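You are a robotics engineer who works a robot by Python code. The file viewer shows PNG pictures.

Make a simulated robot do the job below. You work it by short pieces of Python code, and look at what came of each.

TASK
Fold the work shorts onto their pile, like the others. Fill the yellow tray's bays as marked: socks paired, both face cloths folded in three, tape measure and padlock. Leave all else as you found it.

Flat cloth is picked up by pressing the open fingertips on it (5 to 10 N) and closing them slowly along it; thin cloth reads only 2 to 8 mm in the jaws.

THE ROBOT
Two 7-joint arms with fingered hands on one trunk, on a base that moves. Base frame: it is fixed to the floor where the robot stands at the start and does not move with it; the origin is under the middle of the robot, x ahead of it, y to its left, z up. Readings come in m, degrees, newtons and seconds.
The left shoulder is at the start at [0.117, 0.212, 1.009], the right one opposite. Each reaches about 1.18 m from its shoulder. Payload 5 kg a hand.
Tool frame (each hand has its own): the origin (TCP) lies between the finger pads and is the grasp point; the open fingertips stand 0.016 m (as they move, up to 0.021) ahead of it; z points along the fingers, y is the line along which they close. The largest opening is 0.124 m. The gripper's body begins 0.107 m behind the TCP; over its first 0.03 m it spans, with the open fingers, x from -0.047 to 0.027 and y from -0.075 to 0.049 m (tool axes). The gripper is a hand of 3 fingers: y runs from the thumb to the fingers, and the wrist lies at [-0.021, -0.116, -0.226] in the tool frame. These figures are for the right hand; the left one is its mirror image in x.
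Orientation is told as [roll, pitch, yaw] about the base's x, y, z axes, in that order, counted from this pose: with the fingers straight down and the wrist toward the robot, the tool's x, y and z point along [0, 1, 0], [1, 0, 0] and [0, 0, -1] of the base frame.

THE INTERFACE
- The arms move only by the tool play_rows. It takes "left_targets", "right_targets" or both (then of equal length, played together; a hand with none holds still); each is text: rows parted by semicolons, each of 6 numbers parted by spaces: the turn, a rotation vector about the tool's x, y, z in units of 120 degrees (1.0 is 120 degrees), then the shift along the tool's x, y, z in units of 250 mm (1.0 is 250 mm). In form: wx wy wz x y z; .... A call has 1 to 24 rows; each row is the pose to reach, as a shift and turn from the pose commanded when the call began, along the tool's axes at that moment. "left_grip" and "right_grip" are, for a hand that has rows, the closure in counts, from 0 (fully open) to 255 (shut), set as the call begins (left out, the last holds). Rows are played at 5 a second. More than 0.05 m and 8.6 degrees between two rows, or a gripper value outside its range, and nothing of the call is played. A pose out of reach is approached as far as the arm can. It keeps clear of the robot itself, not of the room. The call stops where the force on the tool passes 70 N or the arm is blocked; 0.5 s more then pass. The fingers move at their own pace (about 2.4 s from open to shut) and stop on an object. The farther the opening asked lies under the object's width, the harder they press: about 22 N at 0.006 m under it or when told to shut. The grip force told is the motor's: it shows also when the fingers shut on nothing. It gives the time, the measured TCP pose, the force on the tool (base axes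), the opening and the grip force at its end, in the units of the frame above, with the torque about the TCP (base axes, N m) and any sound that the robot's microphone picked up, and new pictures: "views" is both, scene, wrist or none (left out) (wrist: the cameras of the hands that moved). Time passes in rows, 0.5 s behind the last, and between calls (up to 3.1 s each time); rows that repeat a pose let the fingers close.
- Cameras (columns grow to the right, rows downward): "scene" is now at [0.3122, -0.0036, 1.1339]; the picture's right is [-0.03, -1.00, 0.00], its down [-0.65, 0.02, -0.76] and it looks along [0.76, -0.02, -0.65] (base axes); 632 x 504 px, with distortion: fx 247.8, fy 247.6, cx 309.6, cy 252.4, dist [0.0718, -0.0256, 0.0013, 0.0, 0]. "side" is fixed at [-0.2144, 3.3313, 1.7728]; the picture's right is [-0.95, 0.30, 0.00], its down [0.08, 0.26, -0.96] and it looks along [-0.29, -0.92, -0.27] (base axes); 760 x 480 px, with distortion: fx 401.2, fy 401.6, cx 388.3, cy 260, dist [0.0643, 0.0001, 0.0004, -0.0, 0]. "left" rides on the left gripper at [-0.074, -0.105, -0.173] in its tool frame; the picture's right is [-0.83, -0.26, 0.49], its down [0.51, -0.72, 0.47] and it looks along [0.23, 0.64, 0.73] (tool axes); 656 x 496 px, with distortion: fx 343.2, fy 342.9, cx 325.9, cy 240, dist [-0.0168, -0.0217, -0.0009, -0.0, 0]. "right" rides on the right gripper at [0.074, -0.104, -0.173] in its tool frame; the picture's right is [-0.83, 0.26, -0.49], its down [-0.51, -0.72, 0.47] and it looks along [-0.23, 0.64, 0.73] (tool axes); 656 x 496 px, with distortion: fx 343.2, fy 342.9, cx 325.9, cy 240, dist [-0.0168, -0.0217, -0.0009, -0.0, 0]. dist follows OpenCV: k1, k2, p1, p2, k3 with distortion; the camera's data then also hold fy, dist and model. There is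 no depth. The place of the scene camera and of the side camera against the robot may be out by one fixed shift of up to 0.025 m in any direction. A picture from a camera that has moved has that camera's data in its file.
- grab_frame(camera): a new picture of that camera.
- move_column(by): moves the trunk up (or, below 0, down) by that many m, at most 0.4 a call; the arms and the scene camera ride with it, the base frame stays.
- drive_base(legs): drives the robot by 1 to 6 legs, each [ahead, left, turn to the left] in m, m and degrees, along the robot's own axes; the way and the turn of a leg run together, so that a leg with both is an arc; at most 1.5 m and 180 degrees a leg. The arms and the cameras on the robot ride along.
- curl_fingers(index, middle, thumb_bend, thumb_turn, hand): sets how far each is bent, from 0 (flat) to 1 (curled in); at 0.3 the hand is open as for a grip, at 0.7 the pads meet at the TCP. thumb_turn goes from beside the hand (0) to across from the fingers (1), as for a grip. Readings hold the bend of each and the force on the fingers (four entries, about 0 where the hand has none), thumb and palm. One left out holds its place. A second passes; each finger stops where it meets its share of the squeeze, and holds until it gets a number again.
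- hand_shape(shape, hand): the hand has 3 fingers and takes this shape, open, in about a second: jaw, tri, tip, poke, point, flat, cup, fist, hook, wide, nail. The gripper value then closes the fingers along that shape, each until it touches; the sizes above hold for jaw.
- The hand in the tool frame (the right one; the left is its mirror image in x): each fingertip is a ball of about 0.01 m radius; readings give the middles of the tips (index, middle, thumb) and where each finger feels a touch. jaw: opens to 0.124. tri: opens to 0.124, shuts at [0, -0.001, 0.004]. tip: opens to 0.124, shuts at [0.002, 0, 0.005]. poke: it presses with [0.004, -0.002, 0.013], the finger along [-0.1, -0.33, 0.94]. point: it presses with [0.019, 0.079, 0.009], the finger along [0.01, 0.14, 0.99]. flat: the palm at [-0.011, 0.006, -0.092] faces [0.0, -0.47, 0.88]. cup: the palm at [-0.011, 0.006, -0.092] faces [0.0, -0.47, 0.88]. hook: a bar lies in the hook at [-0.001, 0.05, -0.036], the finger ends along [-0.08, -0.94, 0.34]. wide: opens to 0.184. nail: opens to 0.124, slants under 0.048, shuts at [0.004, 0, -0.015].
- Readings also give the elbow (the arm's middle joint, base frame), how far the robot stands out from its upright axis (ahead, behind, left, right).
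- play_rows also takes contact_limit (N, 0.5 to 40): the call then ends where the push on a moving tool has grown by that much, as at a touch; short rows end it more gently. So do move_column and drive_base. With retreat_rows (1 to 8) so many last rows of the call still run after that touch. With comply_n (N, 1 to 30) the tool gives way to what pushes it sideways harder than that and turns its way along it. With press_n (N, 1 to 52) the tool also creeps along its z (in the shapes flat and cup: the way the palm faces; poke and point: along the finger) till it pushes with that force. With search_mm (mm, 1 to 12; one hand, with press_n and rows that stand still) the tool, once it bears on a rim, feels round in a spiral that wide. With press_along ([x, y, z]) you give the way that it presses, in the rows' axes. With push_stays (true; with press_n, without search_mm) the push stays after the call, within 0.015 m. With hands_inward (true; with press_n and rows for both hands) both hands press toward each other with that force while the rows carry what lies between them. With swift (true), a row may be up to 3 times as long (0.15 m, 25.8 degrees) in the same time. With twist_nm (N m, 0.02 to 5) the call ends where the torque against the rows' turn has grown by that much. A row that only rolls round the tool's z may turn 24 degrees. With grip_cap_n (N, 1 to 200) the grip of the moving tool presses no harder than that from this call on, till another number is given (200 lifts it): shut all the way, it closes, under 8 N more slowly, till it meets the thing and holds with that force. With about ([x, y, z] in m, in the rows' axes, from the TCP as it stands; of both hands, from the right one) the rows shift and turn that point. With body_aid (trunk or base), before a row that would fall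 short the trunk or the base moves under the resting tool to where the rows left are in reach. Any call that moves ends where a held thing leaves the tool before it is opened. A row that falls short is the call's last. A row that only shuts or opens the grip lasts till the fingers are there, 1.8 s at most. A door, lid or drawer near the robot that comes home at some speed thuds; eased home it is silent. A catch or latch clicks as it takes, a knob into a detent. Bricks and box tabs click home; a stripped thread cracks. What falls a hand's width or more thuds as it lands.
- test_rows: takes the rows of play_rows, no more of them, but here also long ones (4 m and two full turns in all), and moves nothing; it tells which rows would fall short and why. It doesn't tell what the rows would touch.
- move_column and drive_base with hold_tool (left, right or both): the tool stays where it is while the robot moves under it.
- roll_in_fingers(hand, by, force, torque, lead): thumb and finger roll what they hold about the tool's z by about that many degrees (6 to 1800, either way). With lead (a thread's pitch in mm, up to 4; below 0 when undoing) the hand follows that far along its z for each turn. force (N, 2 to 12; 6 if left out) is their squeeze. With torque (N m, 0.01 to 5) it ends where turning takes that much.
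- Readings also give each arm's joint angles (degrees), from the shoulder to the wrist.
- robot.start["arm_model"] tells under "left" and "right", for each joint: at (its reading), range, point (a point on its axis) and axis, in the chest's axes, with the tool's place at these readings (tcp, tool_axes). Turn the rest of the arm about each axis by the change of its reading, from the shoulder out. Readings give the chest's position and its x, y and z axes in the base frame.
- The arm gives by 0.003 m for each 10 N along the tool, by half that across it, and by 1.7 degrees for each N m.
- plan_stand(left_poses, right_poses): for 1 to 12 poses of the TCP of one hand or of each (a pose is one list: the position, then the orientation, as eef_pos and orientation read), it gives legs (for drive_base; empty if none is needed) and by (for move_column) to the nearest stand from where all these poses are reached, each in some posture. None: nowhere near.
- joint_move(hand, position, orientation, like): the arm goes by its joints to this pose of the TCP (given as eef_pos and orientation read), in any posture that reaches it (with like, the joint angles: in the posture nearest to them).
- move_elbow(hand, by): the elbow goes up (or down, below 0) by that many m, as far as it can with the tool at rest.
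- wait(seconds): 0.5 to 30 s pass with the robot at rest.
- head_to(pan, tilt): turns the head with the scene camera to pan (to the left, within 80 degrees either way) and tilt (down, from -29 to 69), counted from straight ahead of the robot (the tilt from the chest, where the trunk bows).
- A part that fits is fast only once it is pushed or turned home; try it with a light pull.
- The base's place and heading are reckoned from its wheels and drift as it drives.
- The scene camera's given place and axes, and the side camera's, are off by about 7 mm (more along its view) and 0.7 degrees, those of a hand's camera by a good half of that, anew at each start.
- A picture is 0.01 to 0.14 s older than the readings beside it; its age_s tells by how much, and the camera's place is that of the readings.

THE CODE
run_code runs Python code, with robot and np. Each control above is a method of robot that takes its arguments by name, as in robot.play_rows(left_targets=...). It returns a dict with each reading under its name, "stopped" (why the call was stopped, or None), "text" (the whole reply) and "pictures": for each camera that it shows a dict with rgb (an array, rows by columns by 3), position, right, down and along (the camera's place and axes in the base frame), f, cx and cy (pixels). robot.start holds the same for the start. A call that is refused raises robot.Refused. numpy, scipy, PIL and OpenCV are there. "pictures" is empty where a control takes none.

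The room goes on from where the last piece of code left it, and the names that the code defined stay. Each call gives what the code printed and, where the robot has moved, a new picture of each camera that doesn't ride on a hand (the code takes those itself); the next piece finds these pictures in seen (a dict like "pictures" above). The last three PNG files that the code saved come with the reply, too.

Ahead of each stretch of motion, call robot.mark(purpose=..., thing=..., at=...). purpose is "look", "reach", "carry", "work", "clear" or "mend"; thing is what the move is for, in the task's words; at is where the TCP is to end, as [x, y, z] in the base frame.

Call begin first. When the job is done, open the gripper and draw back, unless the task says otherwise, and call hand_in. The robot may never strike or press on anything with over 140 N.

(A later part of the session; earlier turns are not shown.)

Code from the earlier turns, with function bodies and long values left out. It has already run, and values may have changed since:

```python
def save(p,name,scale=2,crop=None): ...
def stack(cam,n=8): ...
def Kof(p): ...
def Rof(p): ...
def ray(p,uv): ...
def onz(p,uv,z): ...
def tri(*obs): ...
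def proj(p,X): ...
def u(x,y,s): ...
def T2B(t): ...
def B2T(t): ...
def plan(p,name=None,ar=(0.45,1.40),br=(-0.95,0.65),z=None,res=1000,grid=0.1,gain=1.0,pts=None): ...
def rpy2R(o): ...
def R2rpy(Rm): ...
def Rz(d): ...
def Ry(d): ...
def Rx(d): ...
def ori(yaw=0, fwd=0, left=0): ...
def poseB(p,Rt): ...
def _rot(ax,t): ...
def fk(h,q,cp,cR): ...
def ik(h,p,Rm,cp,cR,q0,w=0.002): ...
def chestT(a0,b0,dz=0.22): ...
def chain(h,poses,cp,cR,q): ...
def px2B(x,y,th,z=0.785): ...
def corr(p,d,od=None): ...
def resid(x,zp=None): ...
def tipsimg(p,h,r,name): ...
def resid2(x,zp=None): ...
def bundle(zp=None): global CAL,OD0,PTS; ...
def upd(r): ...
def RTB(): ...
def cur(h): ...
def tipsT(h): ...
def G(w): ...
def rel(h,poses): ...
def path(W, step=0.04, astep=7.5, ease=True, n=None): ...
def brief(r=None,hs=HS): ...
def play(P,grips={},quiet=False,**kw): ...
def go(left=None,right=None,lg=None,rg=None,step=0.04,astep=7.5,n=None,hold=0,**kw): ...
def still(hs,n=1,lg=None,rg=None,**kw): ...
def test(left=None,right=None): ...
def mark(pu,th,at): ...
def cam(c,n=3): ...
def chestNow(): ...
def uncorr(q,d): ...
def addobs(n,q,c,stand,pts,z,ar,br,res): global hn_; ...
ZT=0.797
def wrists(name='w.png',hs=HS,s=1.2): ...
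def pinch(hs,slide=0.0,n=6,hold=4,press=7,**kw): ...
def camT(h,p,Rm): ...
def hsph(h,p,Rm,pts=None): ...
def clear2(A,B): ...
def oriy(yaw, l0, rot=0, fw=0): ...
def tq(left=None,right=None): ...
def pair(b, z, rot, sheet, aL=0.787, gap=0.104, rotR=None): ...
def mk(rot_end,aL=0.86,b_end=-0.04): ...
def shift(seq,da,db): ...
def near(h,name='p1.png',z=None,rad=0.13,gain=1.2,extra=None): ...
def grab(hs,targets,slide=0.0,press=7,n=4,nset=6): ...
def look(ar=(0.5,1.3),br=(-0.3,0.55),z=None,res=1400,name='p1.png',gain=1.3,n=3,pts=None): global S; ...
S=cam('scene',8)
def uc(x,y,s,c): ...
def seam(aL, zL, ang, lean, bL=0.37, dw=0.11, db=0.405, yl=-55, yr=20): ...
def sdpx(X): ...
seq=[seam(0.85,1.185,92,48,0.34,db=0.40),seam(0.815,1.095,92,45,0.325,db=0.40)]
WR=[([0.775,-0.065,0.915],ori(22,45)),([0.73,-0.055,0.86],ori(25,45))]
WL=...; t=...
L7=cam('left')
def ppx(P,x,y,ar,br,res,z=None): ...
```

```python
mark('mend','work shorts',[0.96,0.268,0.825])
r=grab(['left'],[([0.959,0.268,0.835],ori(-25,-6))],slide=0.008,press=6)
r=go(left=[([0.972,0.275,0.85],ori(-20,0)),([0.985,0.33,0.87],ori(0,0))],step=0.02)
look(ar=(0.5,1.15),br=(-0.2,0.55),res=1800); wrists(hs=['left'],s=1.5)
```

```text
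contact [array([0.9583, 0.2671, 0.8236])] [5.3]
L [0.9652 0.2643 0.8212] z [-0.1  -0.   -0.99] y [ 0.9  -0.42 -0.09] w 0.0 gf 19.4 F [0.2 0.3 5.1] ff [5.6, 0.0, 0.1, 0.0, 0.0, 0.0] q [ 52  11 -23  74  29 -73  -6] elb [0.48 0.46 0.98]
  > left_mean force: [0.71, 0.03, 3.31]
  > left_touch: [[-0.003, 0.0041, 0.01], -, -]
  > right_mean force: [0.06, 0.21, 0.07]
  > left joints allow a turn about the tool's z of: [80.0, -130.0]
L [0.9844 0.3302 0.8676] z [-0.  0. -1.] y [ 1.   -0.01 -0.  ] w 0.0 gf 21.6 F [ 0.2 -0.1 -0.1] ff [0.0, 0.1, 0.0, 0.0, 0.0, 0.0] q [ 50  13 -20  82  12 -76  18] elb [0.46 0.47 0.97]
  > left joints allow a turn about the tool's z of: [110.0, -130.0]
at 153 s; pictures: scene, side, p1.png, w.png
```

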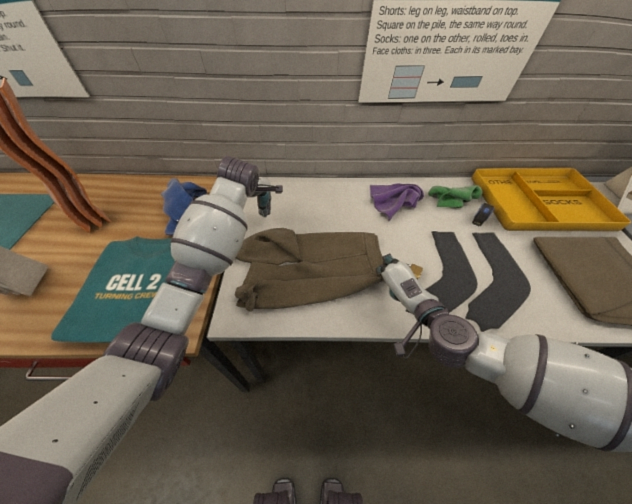

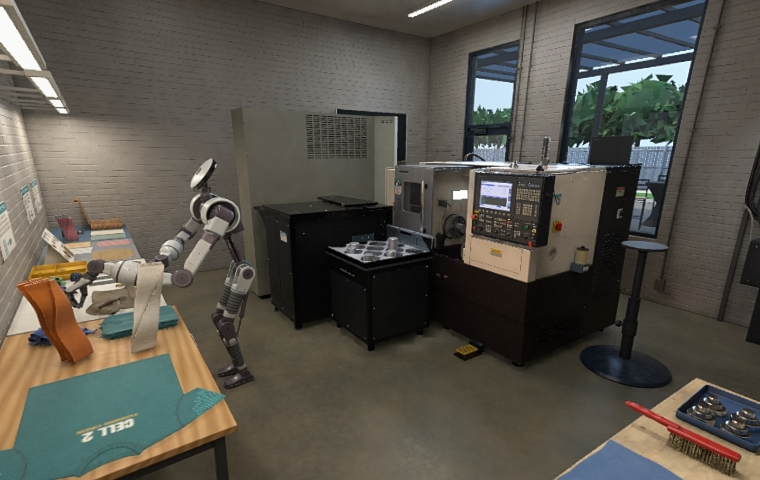

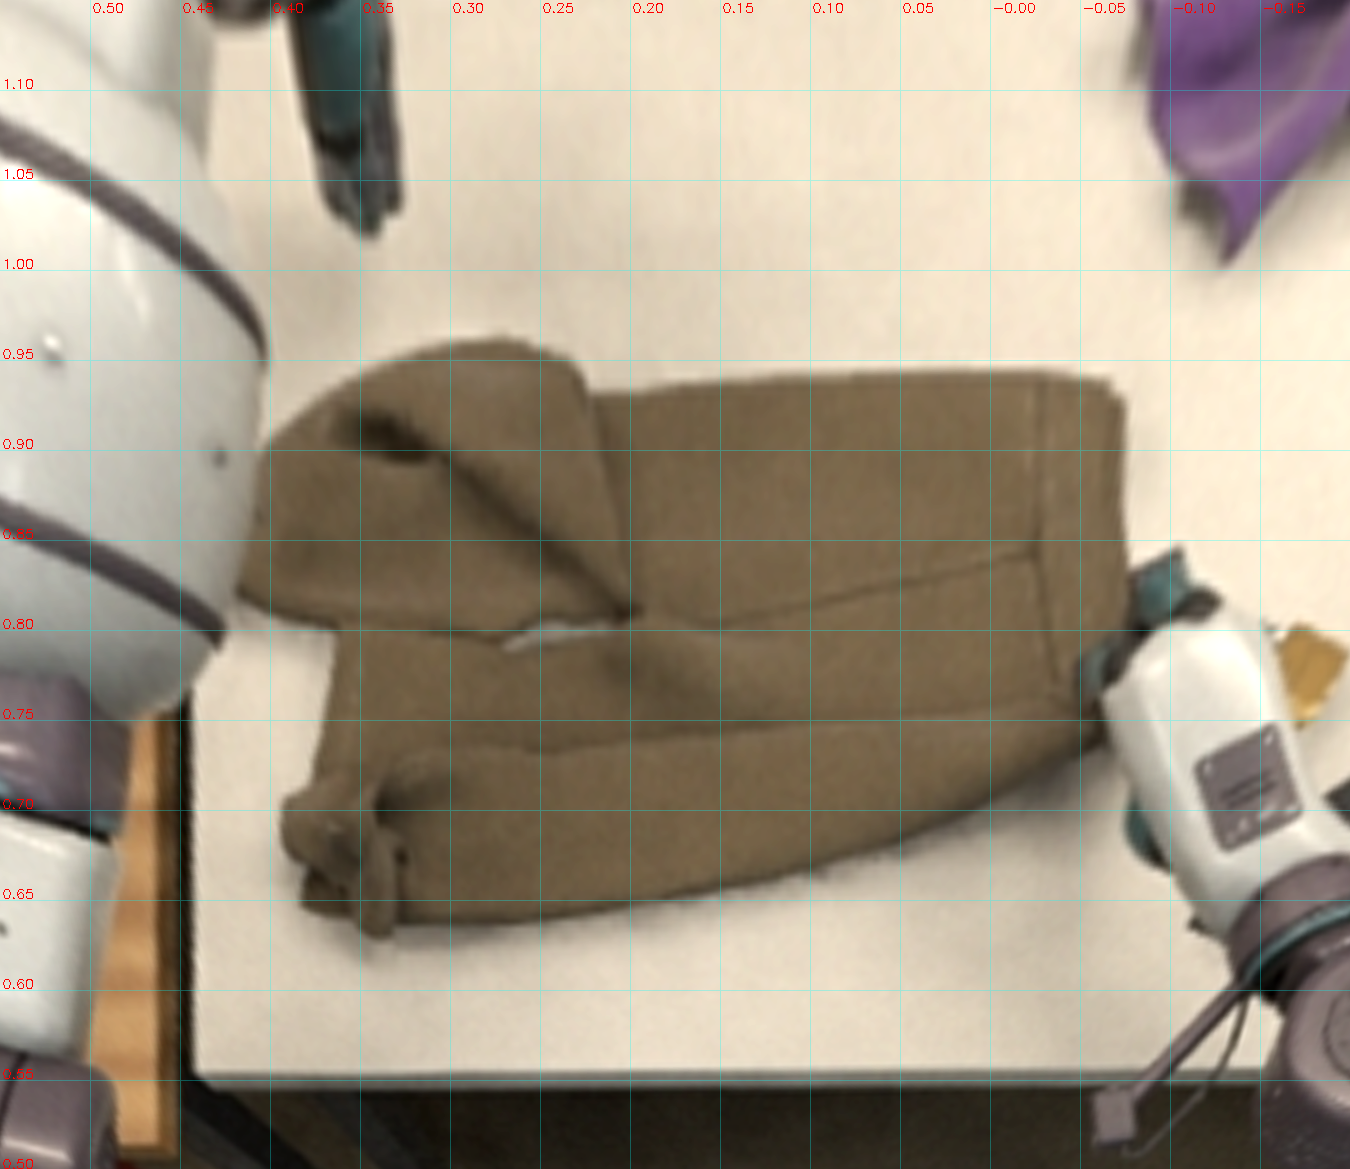

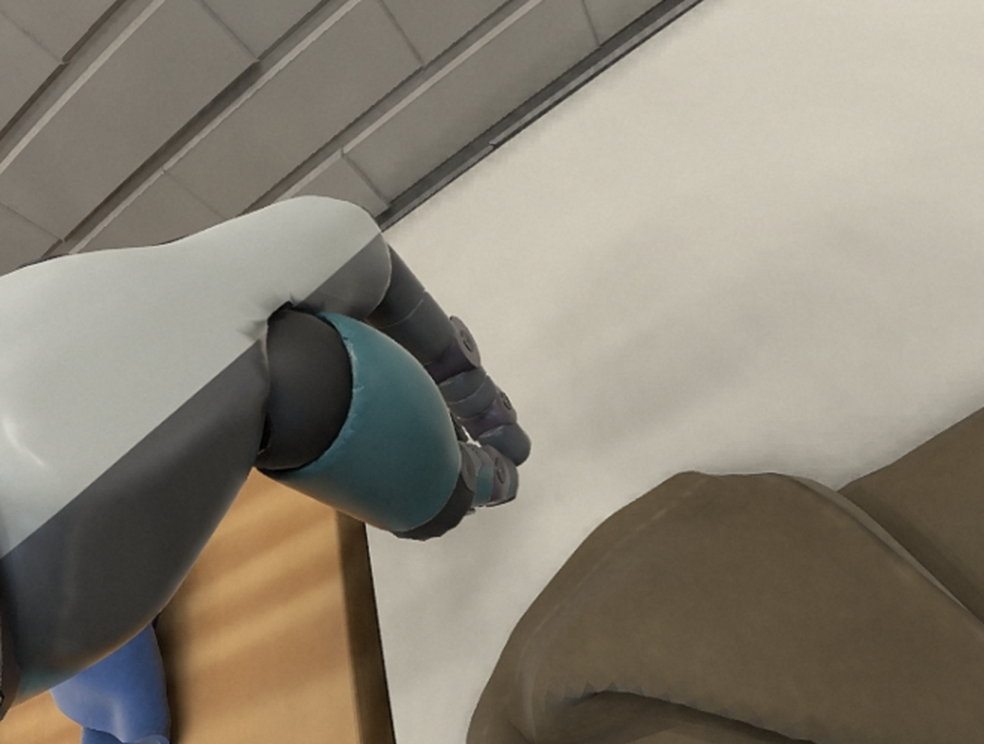

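```python
mark('mend','work shorts',[0.94,0.28,0.825])
r=go(left=[([0.942,0.282,0.868],ori(-80))],lg=G(0.04))
L8=near('left',z=0.815)
```

```text
L [0.942  0.2818 0.8674] z [ 0.  0. -1.] y [ 0.18 -0.98 -0.  ] w 0.0388 gf 0.0 F [ 0.7 -0.1  0.2] ff [0.1, 0.0, 0.1, 0.0, 0.0, 0.1] q [ 61  18 -28  66  65 -84 -61] elb [0.52 0.51 1.03]
  > left joints allow a turn about the tool's z of: [80.0, -240.0]
at 156 s; pictures: scene, side, p1.png
```

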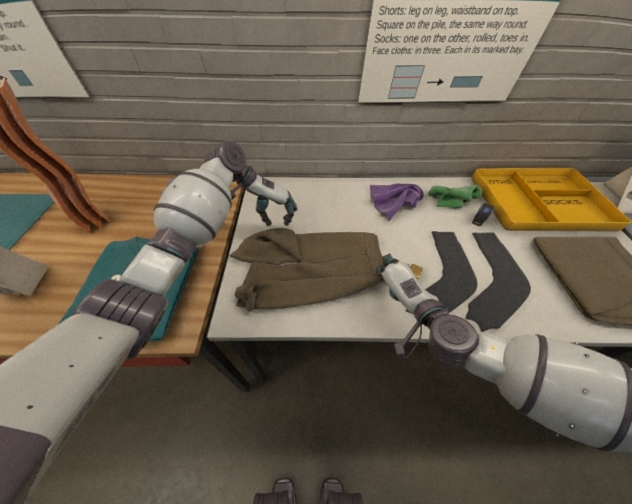

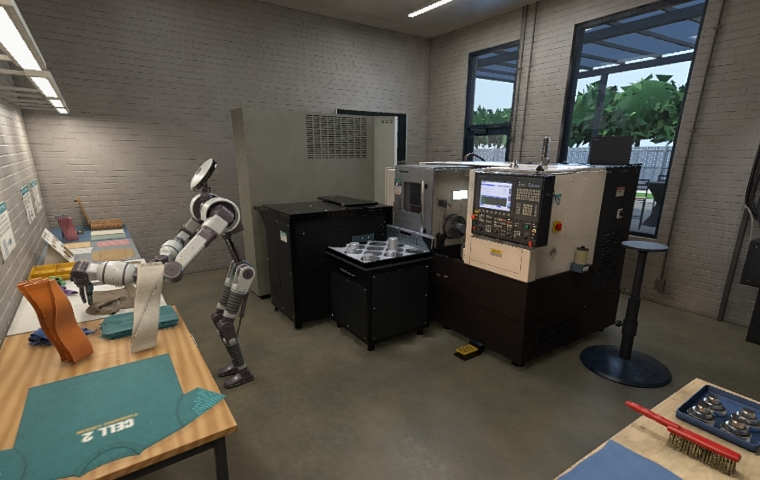

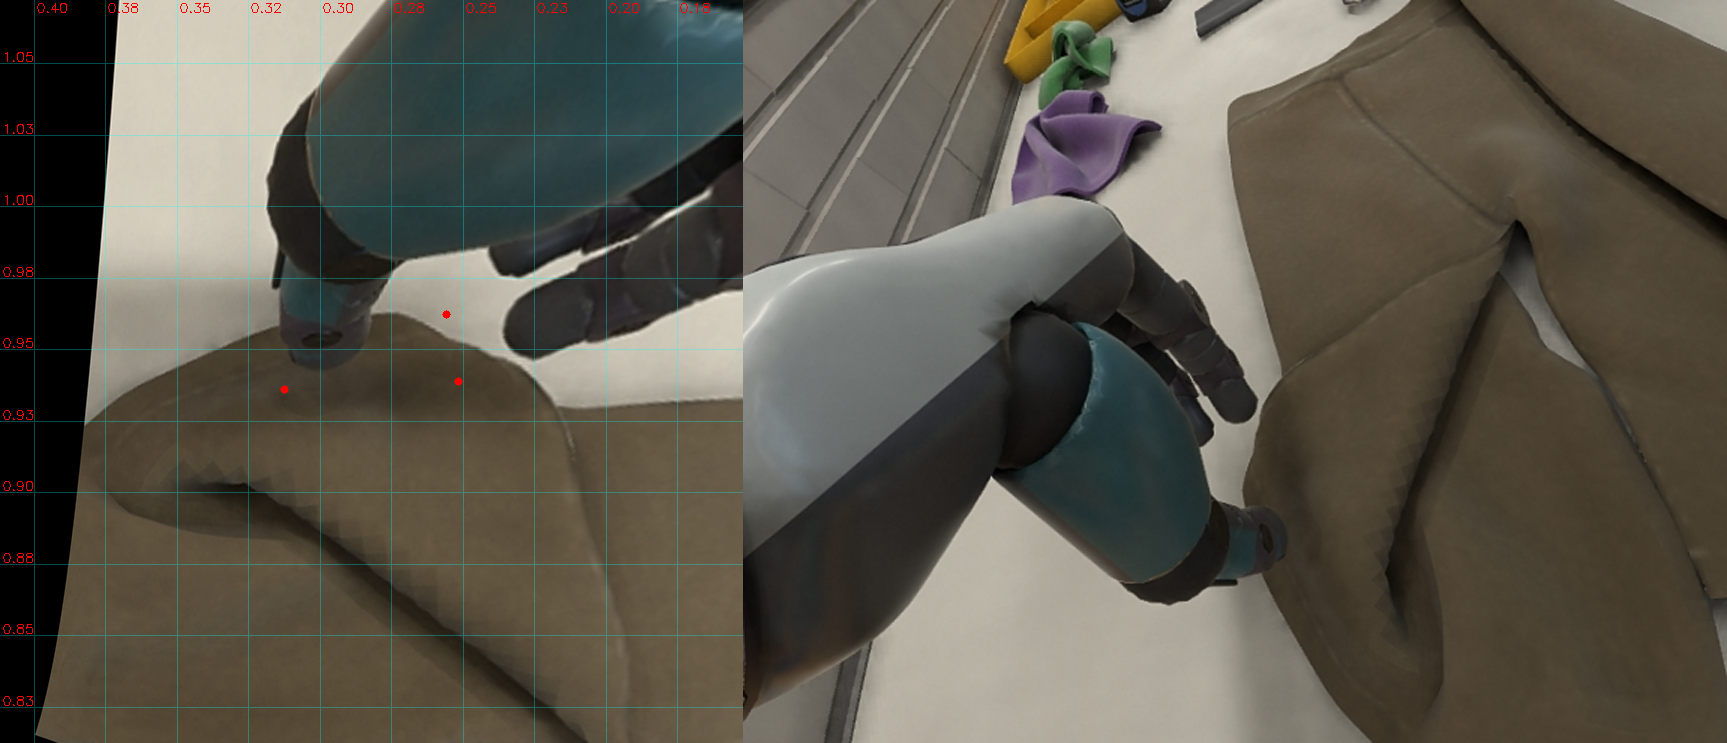

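```python
import inspect
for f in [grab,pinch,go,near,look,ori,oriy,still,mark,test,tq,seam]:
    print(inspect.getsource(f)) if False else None
print(cur('left'),cur('right'))
look((0.5,1.3),(-0.3,0.6),ZT,0.001,'a.png')
near('left','b.png',ZT+0.005)
```

```text
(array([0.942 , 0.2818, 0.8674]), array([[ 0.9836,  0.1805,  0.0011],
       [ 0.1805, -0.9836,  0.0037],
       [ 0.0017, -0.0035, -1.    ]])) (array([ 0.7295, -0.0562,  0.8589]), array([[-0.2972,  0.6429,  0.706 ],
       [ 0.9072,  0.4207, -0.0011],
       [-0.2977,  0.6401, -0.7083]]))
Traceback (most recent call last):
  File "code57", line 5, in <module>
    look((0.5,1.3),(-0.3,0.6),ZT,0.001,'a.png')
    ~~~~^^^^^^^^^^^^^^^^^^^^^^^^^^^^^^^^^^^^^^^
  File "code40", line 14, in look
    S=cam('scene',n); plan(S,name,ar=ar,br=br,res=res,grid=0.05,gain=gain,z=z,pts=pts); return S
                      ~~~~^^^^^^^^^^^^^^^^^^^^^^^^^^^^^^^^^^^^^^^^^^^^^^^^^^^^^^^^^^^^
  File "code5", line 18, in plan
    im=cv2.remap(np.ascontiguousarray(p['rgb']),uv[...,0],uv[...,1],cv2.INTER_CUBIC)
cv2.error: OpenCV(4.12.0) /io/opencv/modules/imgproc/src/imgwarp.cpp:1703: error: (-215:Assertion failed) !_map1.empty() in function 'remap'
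at 156 s; pictures: none, as the robot has not moved
```

```python
look((0.5,1.3),(-0.3,0.6),name='a.png',res=1200)
near('left','b.png',ZT+0.005)
save(S,'c.png',2)
```

```text
at 156 s; pictures: a.png, b.png, c.png
```

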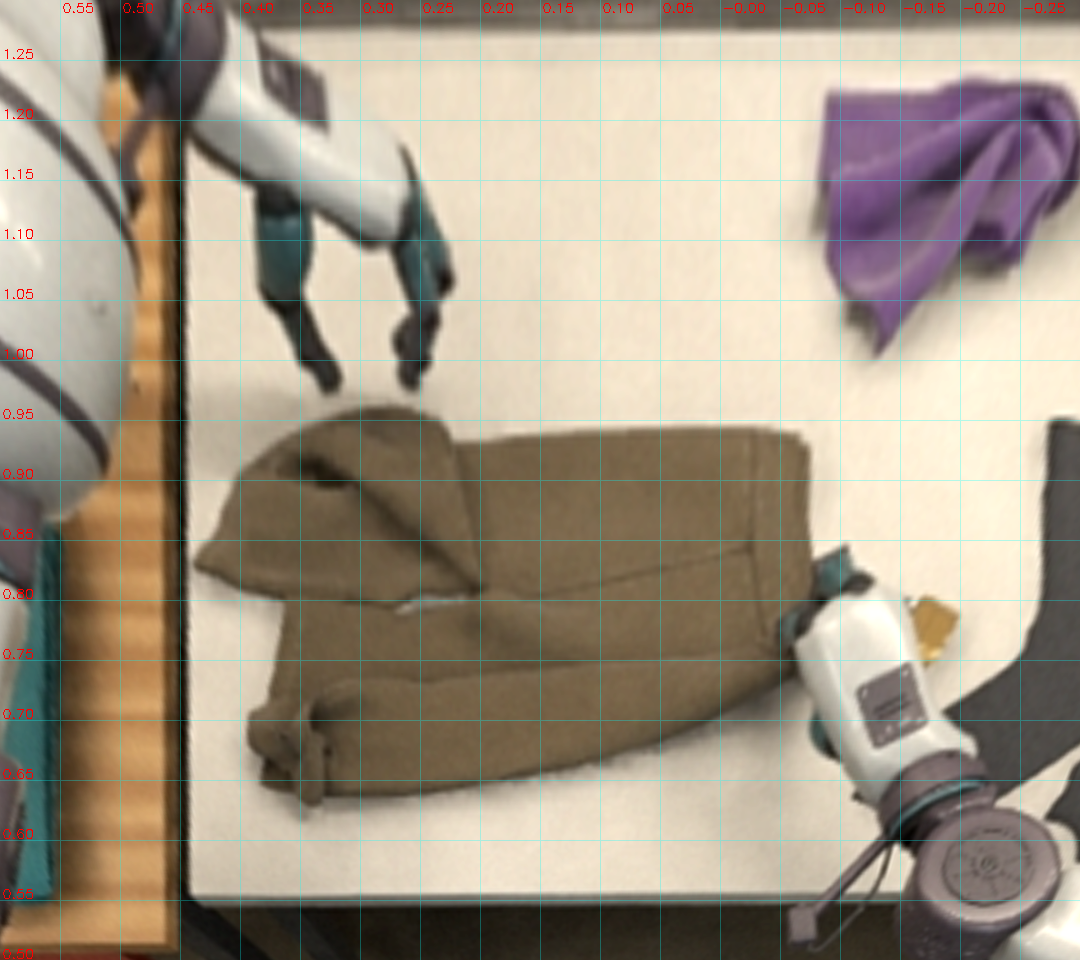

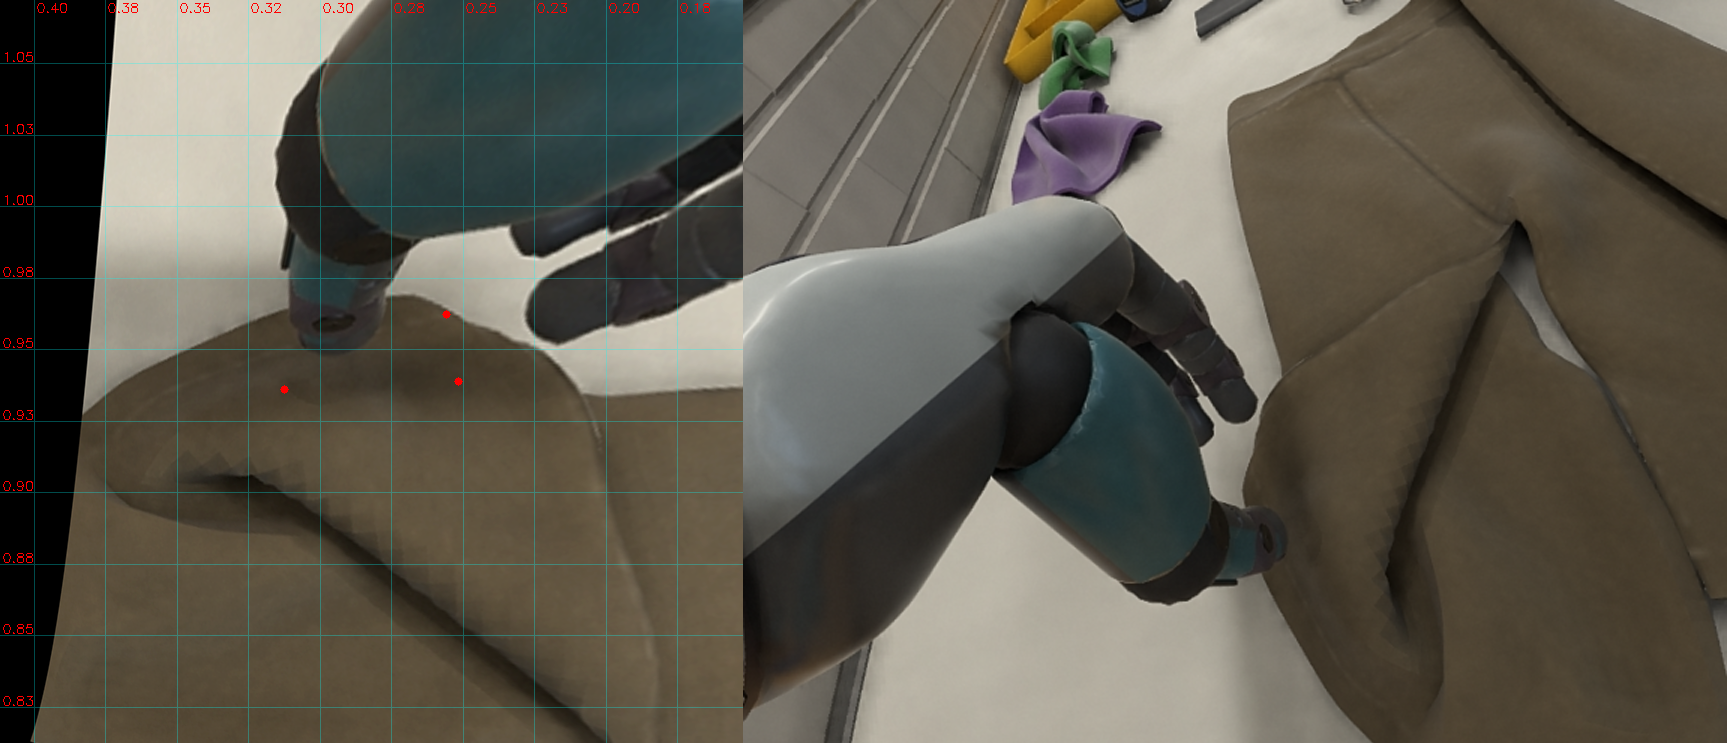

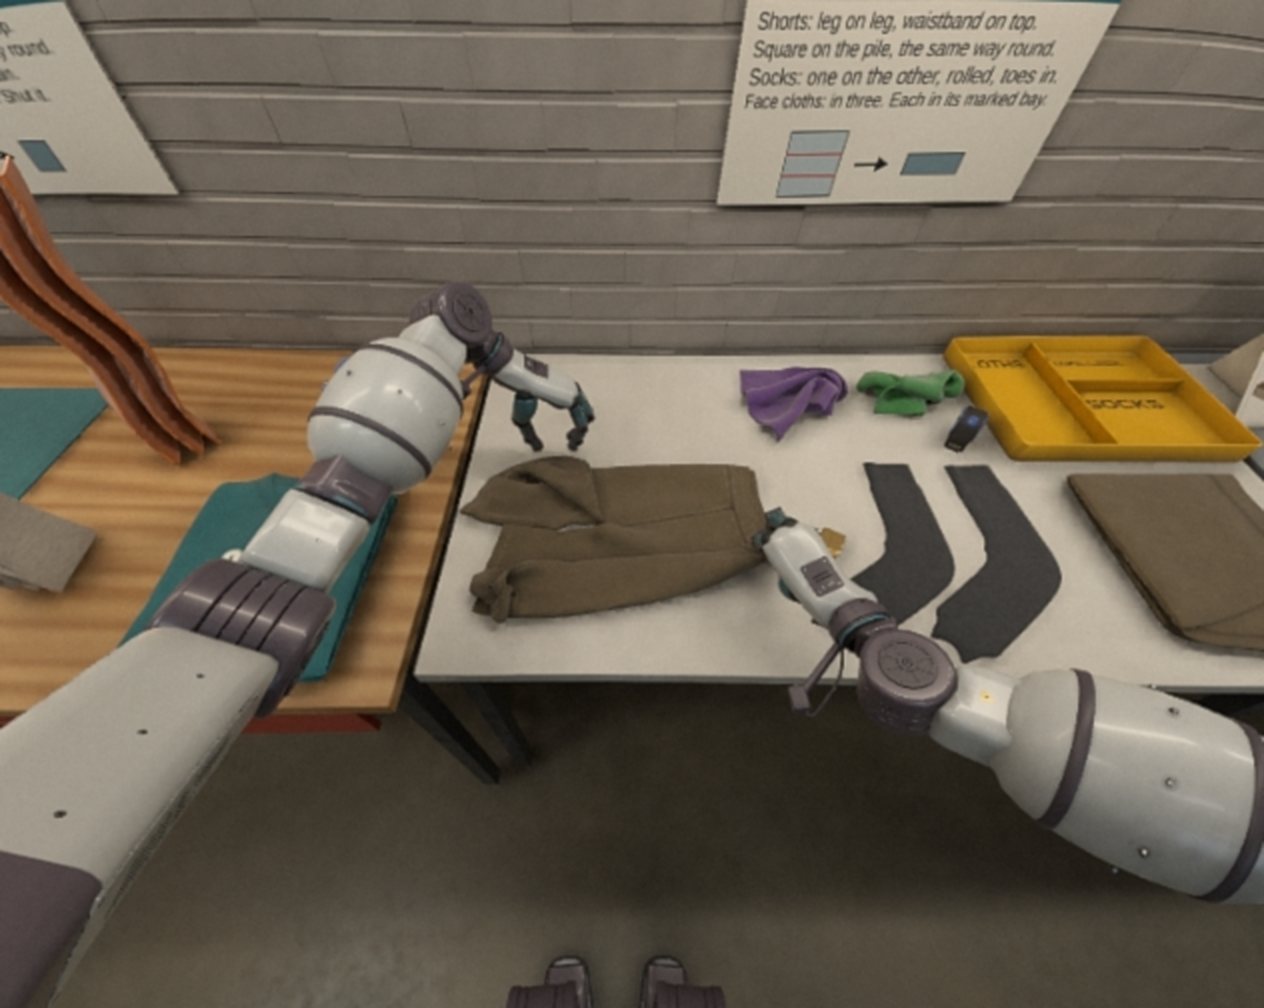

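```python
mark('mend','work shorts',[0.94,0.282,0.825])
r=grab(['left'],[([0.939,0.282,0.836],ori(-80))],press=5)
brief()
near('left','b.png',ZT+0.005)
```

```text
contact [array([0.9396, 0.2816, 0.8289])] [1.8]
L [0.9391 0.2818 0.8222] z [ 0.   -0.01 -1.  ] y [ 0.17 -0.99  0.01] w 0.0 gf 21.6 F [0.3 0.1 4.6] ff [0.1, 0.0, 0.0, 0.1, 0.0, 0.0] q [ 59  17 -28  63  65 -81 -65] elb [0.51 0.5  1.02]
  > left_mean force: [0.7, -0.13, 3.74]
  > right_mean force: [-0.01, 0.22, 0.09]
  > left joints allow a turn about the tool's z of: [60.0, -230.0]
L [0.9391 0.2818 0.8222] z [ 0.   -0.01 -1.  ] y [ 0.17 -0.99  0.01] w 0.0 gf 21.6 F [0.3 0.1 4.6] ff [0.1, 0.0, 0.0, 0.1, 0.0, 0.0] q [ 59  17 -28  63  65 -81 -65] elb [0.51 0.5  1.02]
R [ 0.7291 -0.0561  0.8593] z [ 0.71 -0.   -0.71] y [0.64 0.42 0.64] w 0.0 gf 21.5 F [0.  0.1 0.1] ff [0.0, 0.1, 0.0, 0.1, 0.0, 0.1] q [ 31  63 -59 121 -50 -41  86] elb [ 0.25 -0.46  1.1 ]
at 162 s; pictures: scene, side, b.png
```

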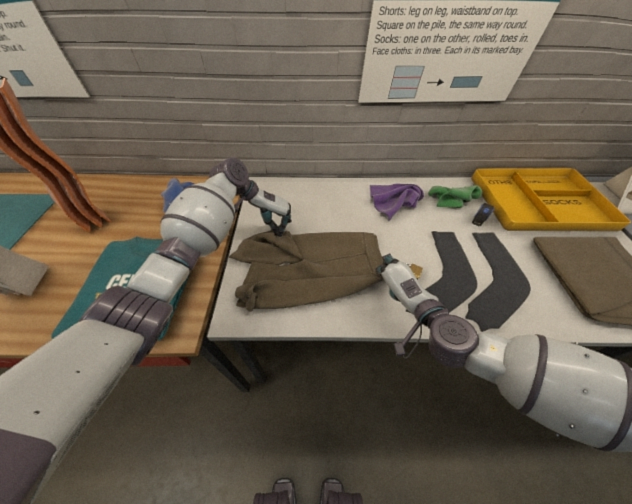

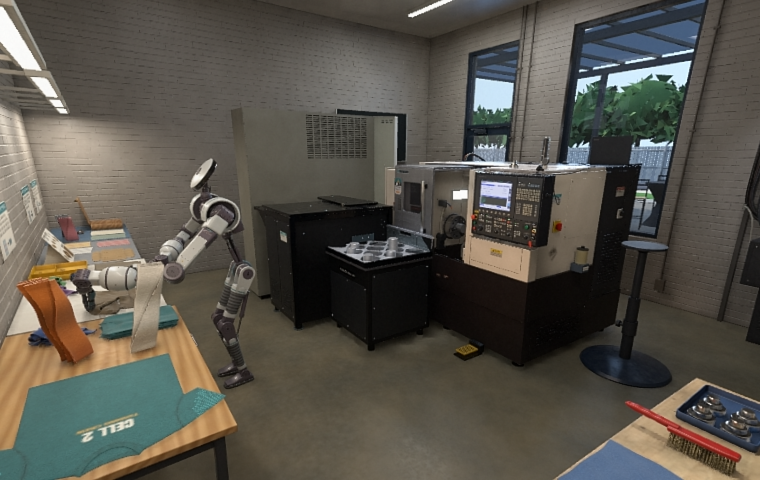

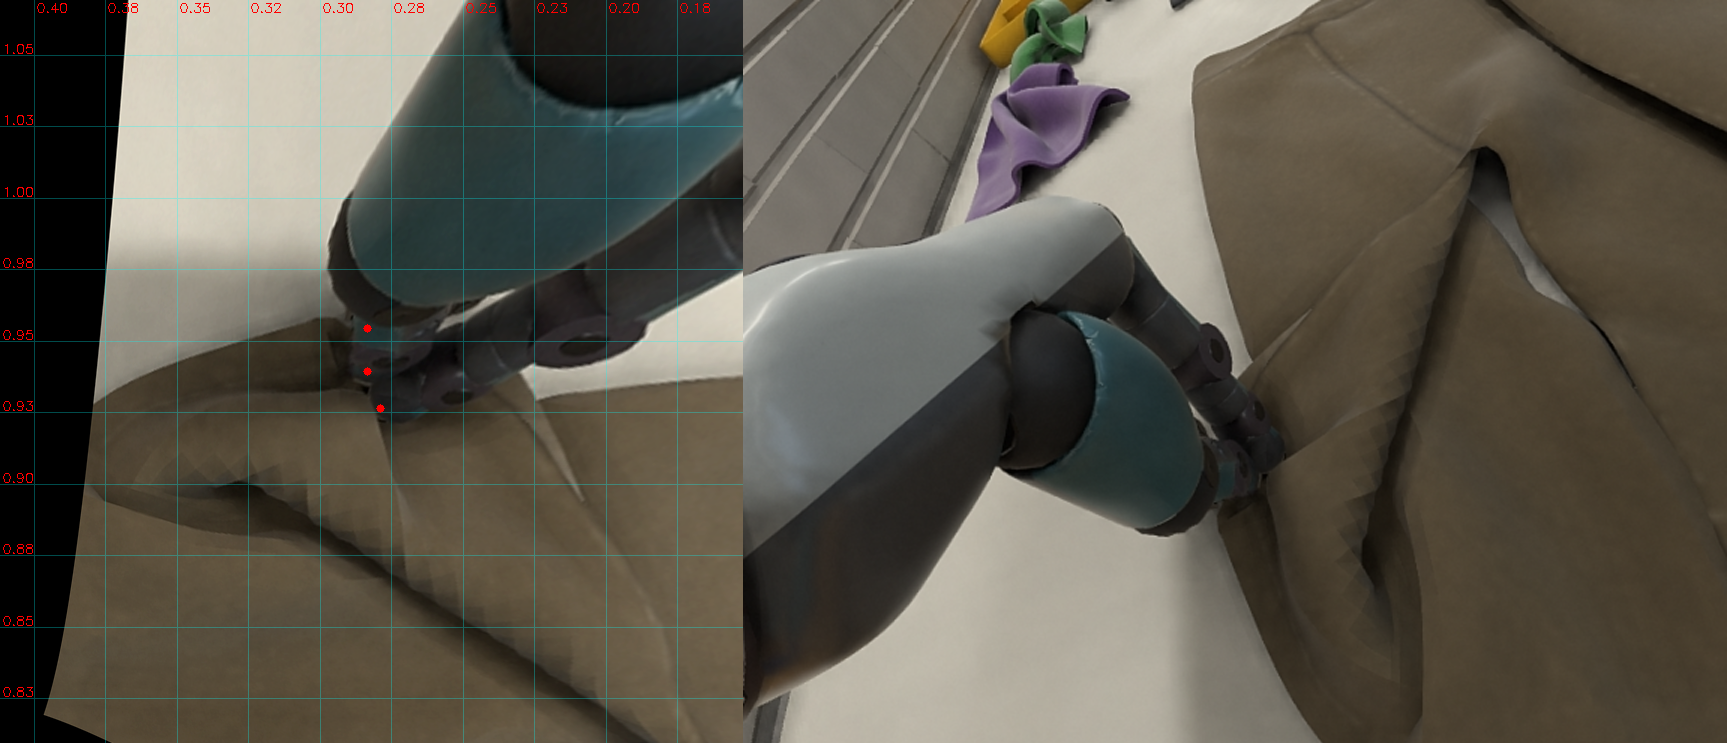

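```python
L=[([0.945,0.295,0.86],ori(-75)),([0.985,0.36,0.88],ori(-45)),([1.04,0.40,0.855],ori(-10))]
print(tq(left=L))
mark('mend','work shorts',[1.04,0.40,0.855])
r=go(left=L,step=0.025,astep=7)
look((0.5,1.3),(-0.3,0.6),name='a.png',res=1200)
near('left','b.png',ZT+0.005,rad=0.2)
```

```text
every row is in reach
L [1.04   0.4007 0.8527] z [ 0. -0. -1.] y [ 0.98 -0.18  0.  ] w 0.0 gf 22.3 F [0. 0. 0.] ff [0.0, 0.0, 0.0, 0.0, 0.0, 0.0] q [ 57  18 -20  68  26 -66   1] elb [0.5  0.51 1.01]
  > left joints allow a turn about the tool's z of: [70.0, -110.0]
at 167 s; pictures: scene, side, a.png, b.png
```

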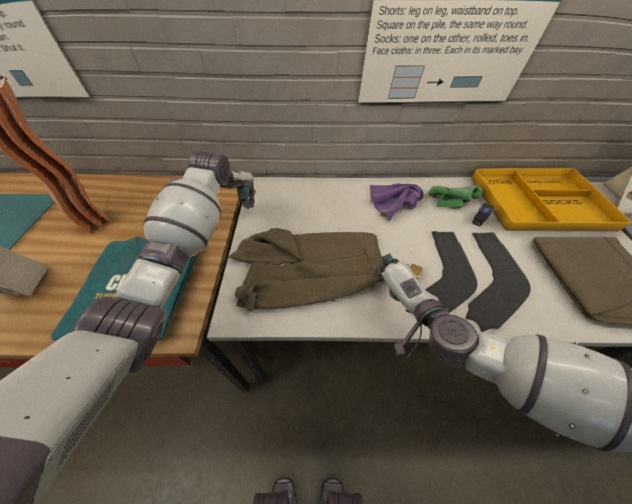

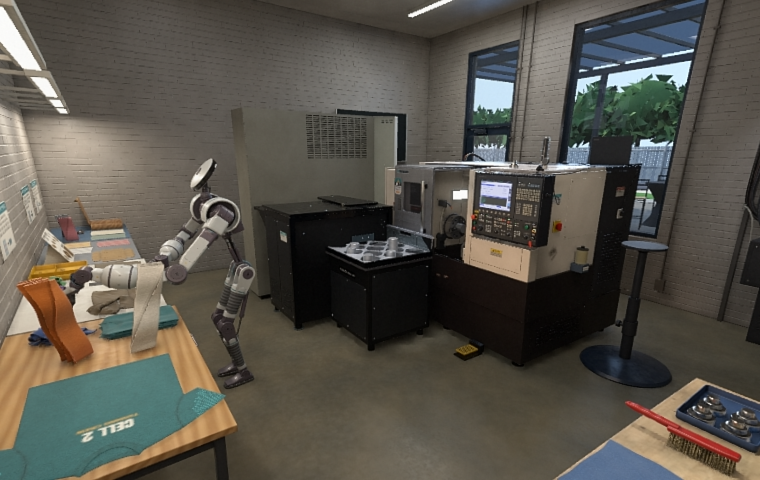

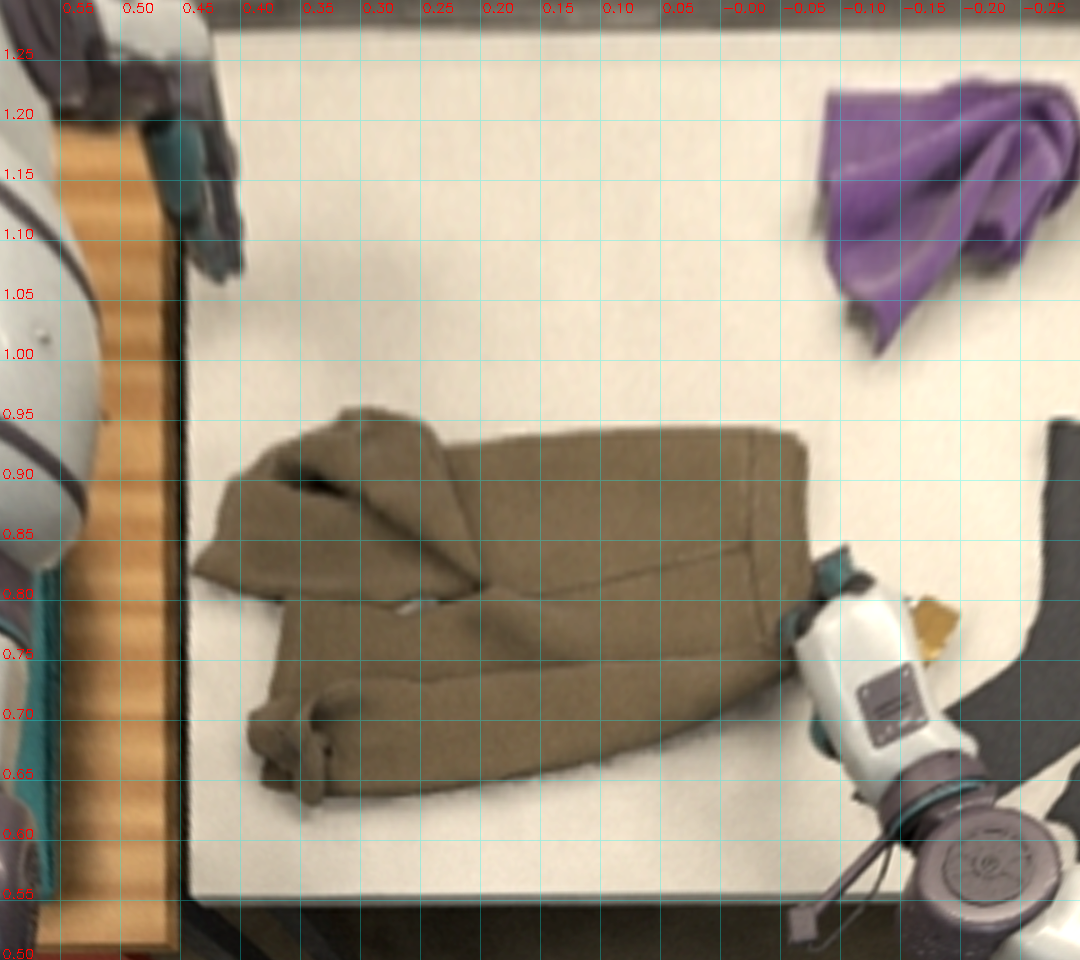

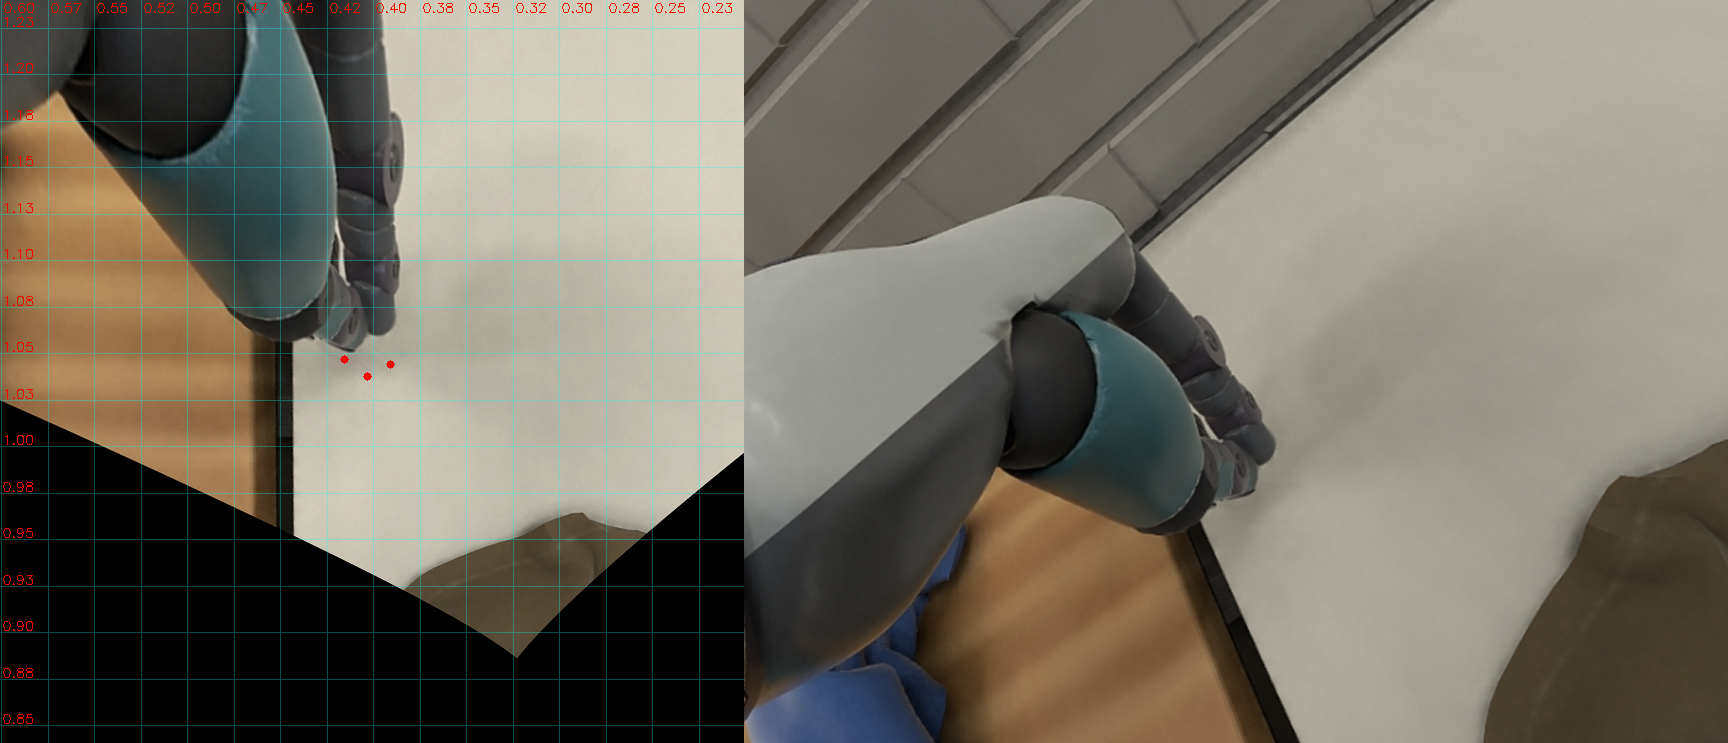

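```python
mark('mend','work shorts',[0.947,0.285,0.85])
r=go(left=[([0.947,0.285,0.853],ori(-30))],step=0.035)
near('left','b.png',ZT+0.008,rad=0.13)
print(tipsT('left'))
```

```text
L [0.9467 0.2839 0.853 ] z [-0.    0.01 -1.  ] y [ 0.87 -0.5  -0.01] w 0.0 gf 22.1 F [ 0.3 -0.1  0.1] ff [0.1, 0.0, 0.1, 0.0, 0.0, 0.0] q [ 50  18 -25  84  33 -72  -7] elb [0.45 0.51 0.97]
  > left joints allow a turn about the tool's z of: [110.0, -180.0]
[[0.9475 0.2732 0.8476]
 [0.9582 0.2957 0.8492]
 [0.9457 0.2869 0.8505]]
at 169 s; pictures: scene, side, b.png
```

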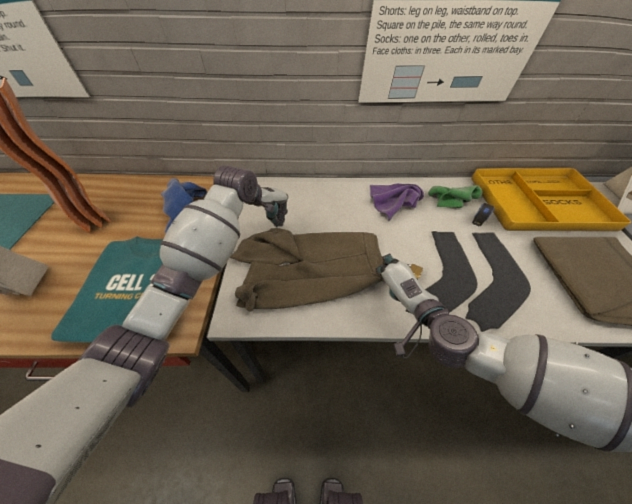

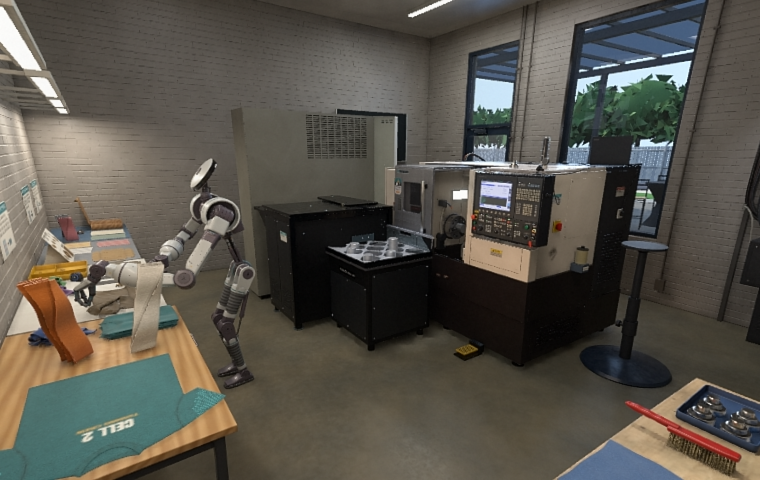

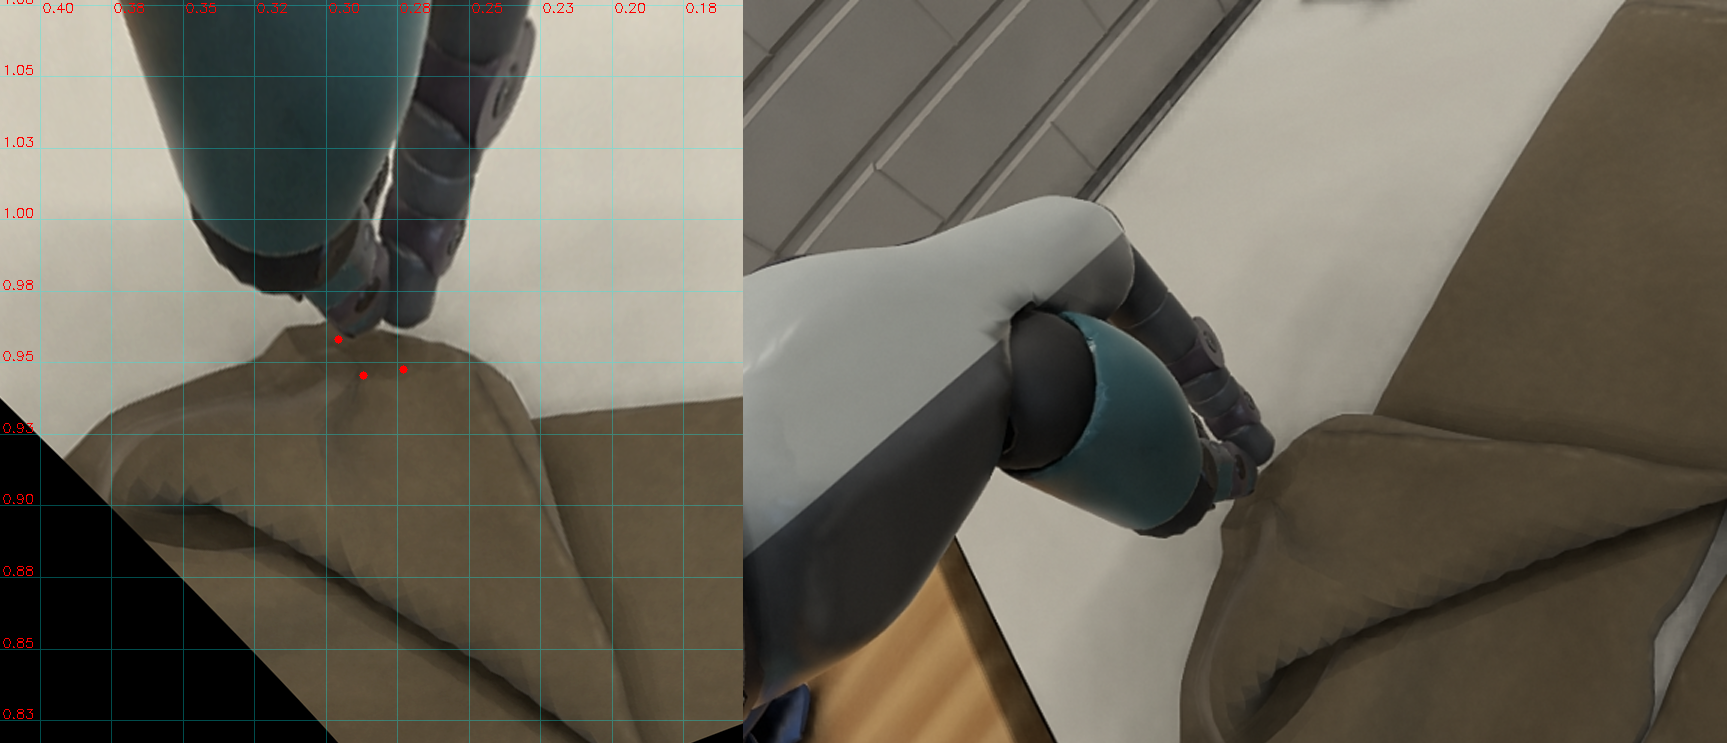

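```python
mark('mend','work shorts',[1.04,0.39,0.822])
r=go(left=[([0.942,0.283,0.826],ori(-30))],step=0.014)
r=still(['left'],n=3,press_n=4)
brief(hs=('left',))
z=cur('left')[0][2]
r=go(left=[([0.985,0.34,z],ori(-8)),([1.04,0.39,z],ori(20))],step=0.015,astep=6,press_n=4)
look((0.5,1.3),(-0.3,0.6),name='a.png',res=1200)
near('left','b.png',ZT+0.005,rad=0.2)
```

```text
L [0.9425 0.2835 0.826 ] z [ 0. -0. -1.] y [ 0.87 -0.5   0.  ] w 0.0 gf 22.0 F [ 0.6 -0.1  0.2] ff [0.0, 0.1, 0.0, 0.0, 0.0, 0.1] q [ 48  17 -25  83  33 -69  -8] elb [0.44 0.51 0.96]
  > left joints allow a turn about the tool's z of: [110.0, -180.0]
L [0.9429 0.2837 0.8222] z [ 0. -0. -1.] y [ 0.87 -0.5   0.01] w 0.0 gf 22.0 F [0.2 0.  2. ] ff [0.1, 0.0, 0.0, 0.1, 0.0, 0.1] q [ 48  17 -25  82  33 -68  -8] elb [0.44 0.51 0.96]
  > left_mean force: [0.4, 0.01, 0.82]
  > right_mean force: [0.24, 0.54, 0.08]
  > left joints allow a turn about the tool's z of: [110.0, -180.0]
L [0.9429 0.2837 0.8222] z [ 0. -0. -1.] y [ 0.87 -0.5   0.01] w 0.0 gf 22.0 F [0.2 0.  2. ] ff [0.1, 0.0, 0.0, 0.1, 0.0, 0.1] q [ 48  17 -25  82  33 -68  -8] elb [0.44 0.51 0.96]
L [1.0398 0.3888 0.8217] z [-0.01 -0.   -1.  ] y [ 0.94  0.34 -0.01] w 0.0 gf 22.4 F [-0.5 -1.   3. ] ff [0.0, 0.0, 0.0, 0.0, 0.1, 0.1] q [ 55  10 -18  67   0 -71  33] elb [0.49 0.45 0.99]
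  > left joints allow a turn about the tool's z of: [90.0, -80.0]
at 175 s; pictures: scene, side, a.png, b.png
```

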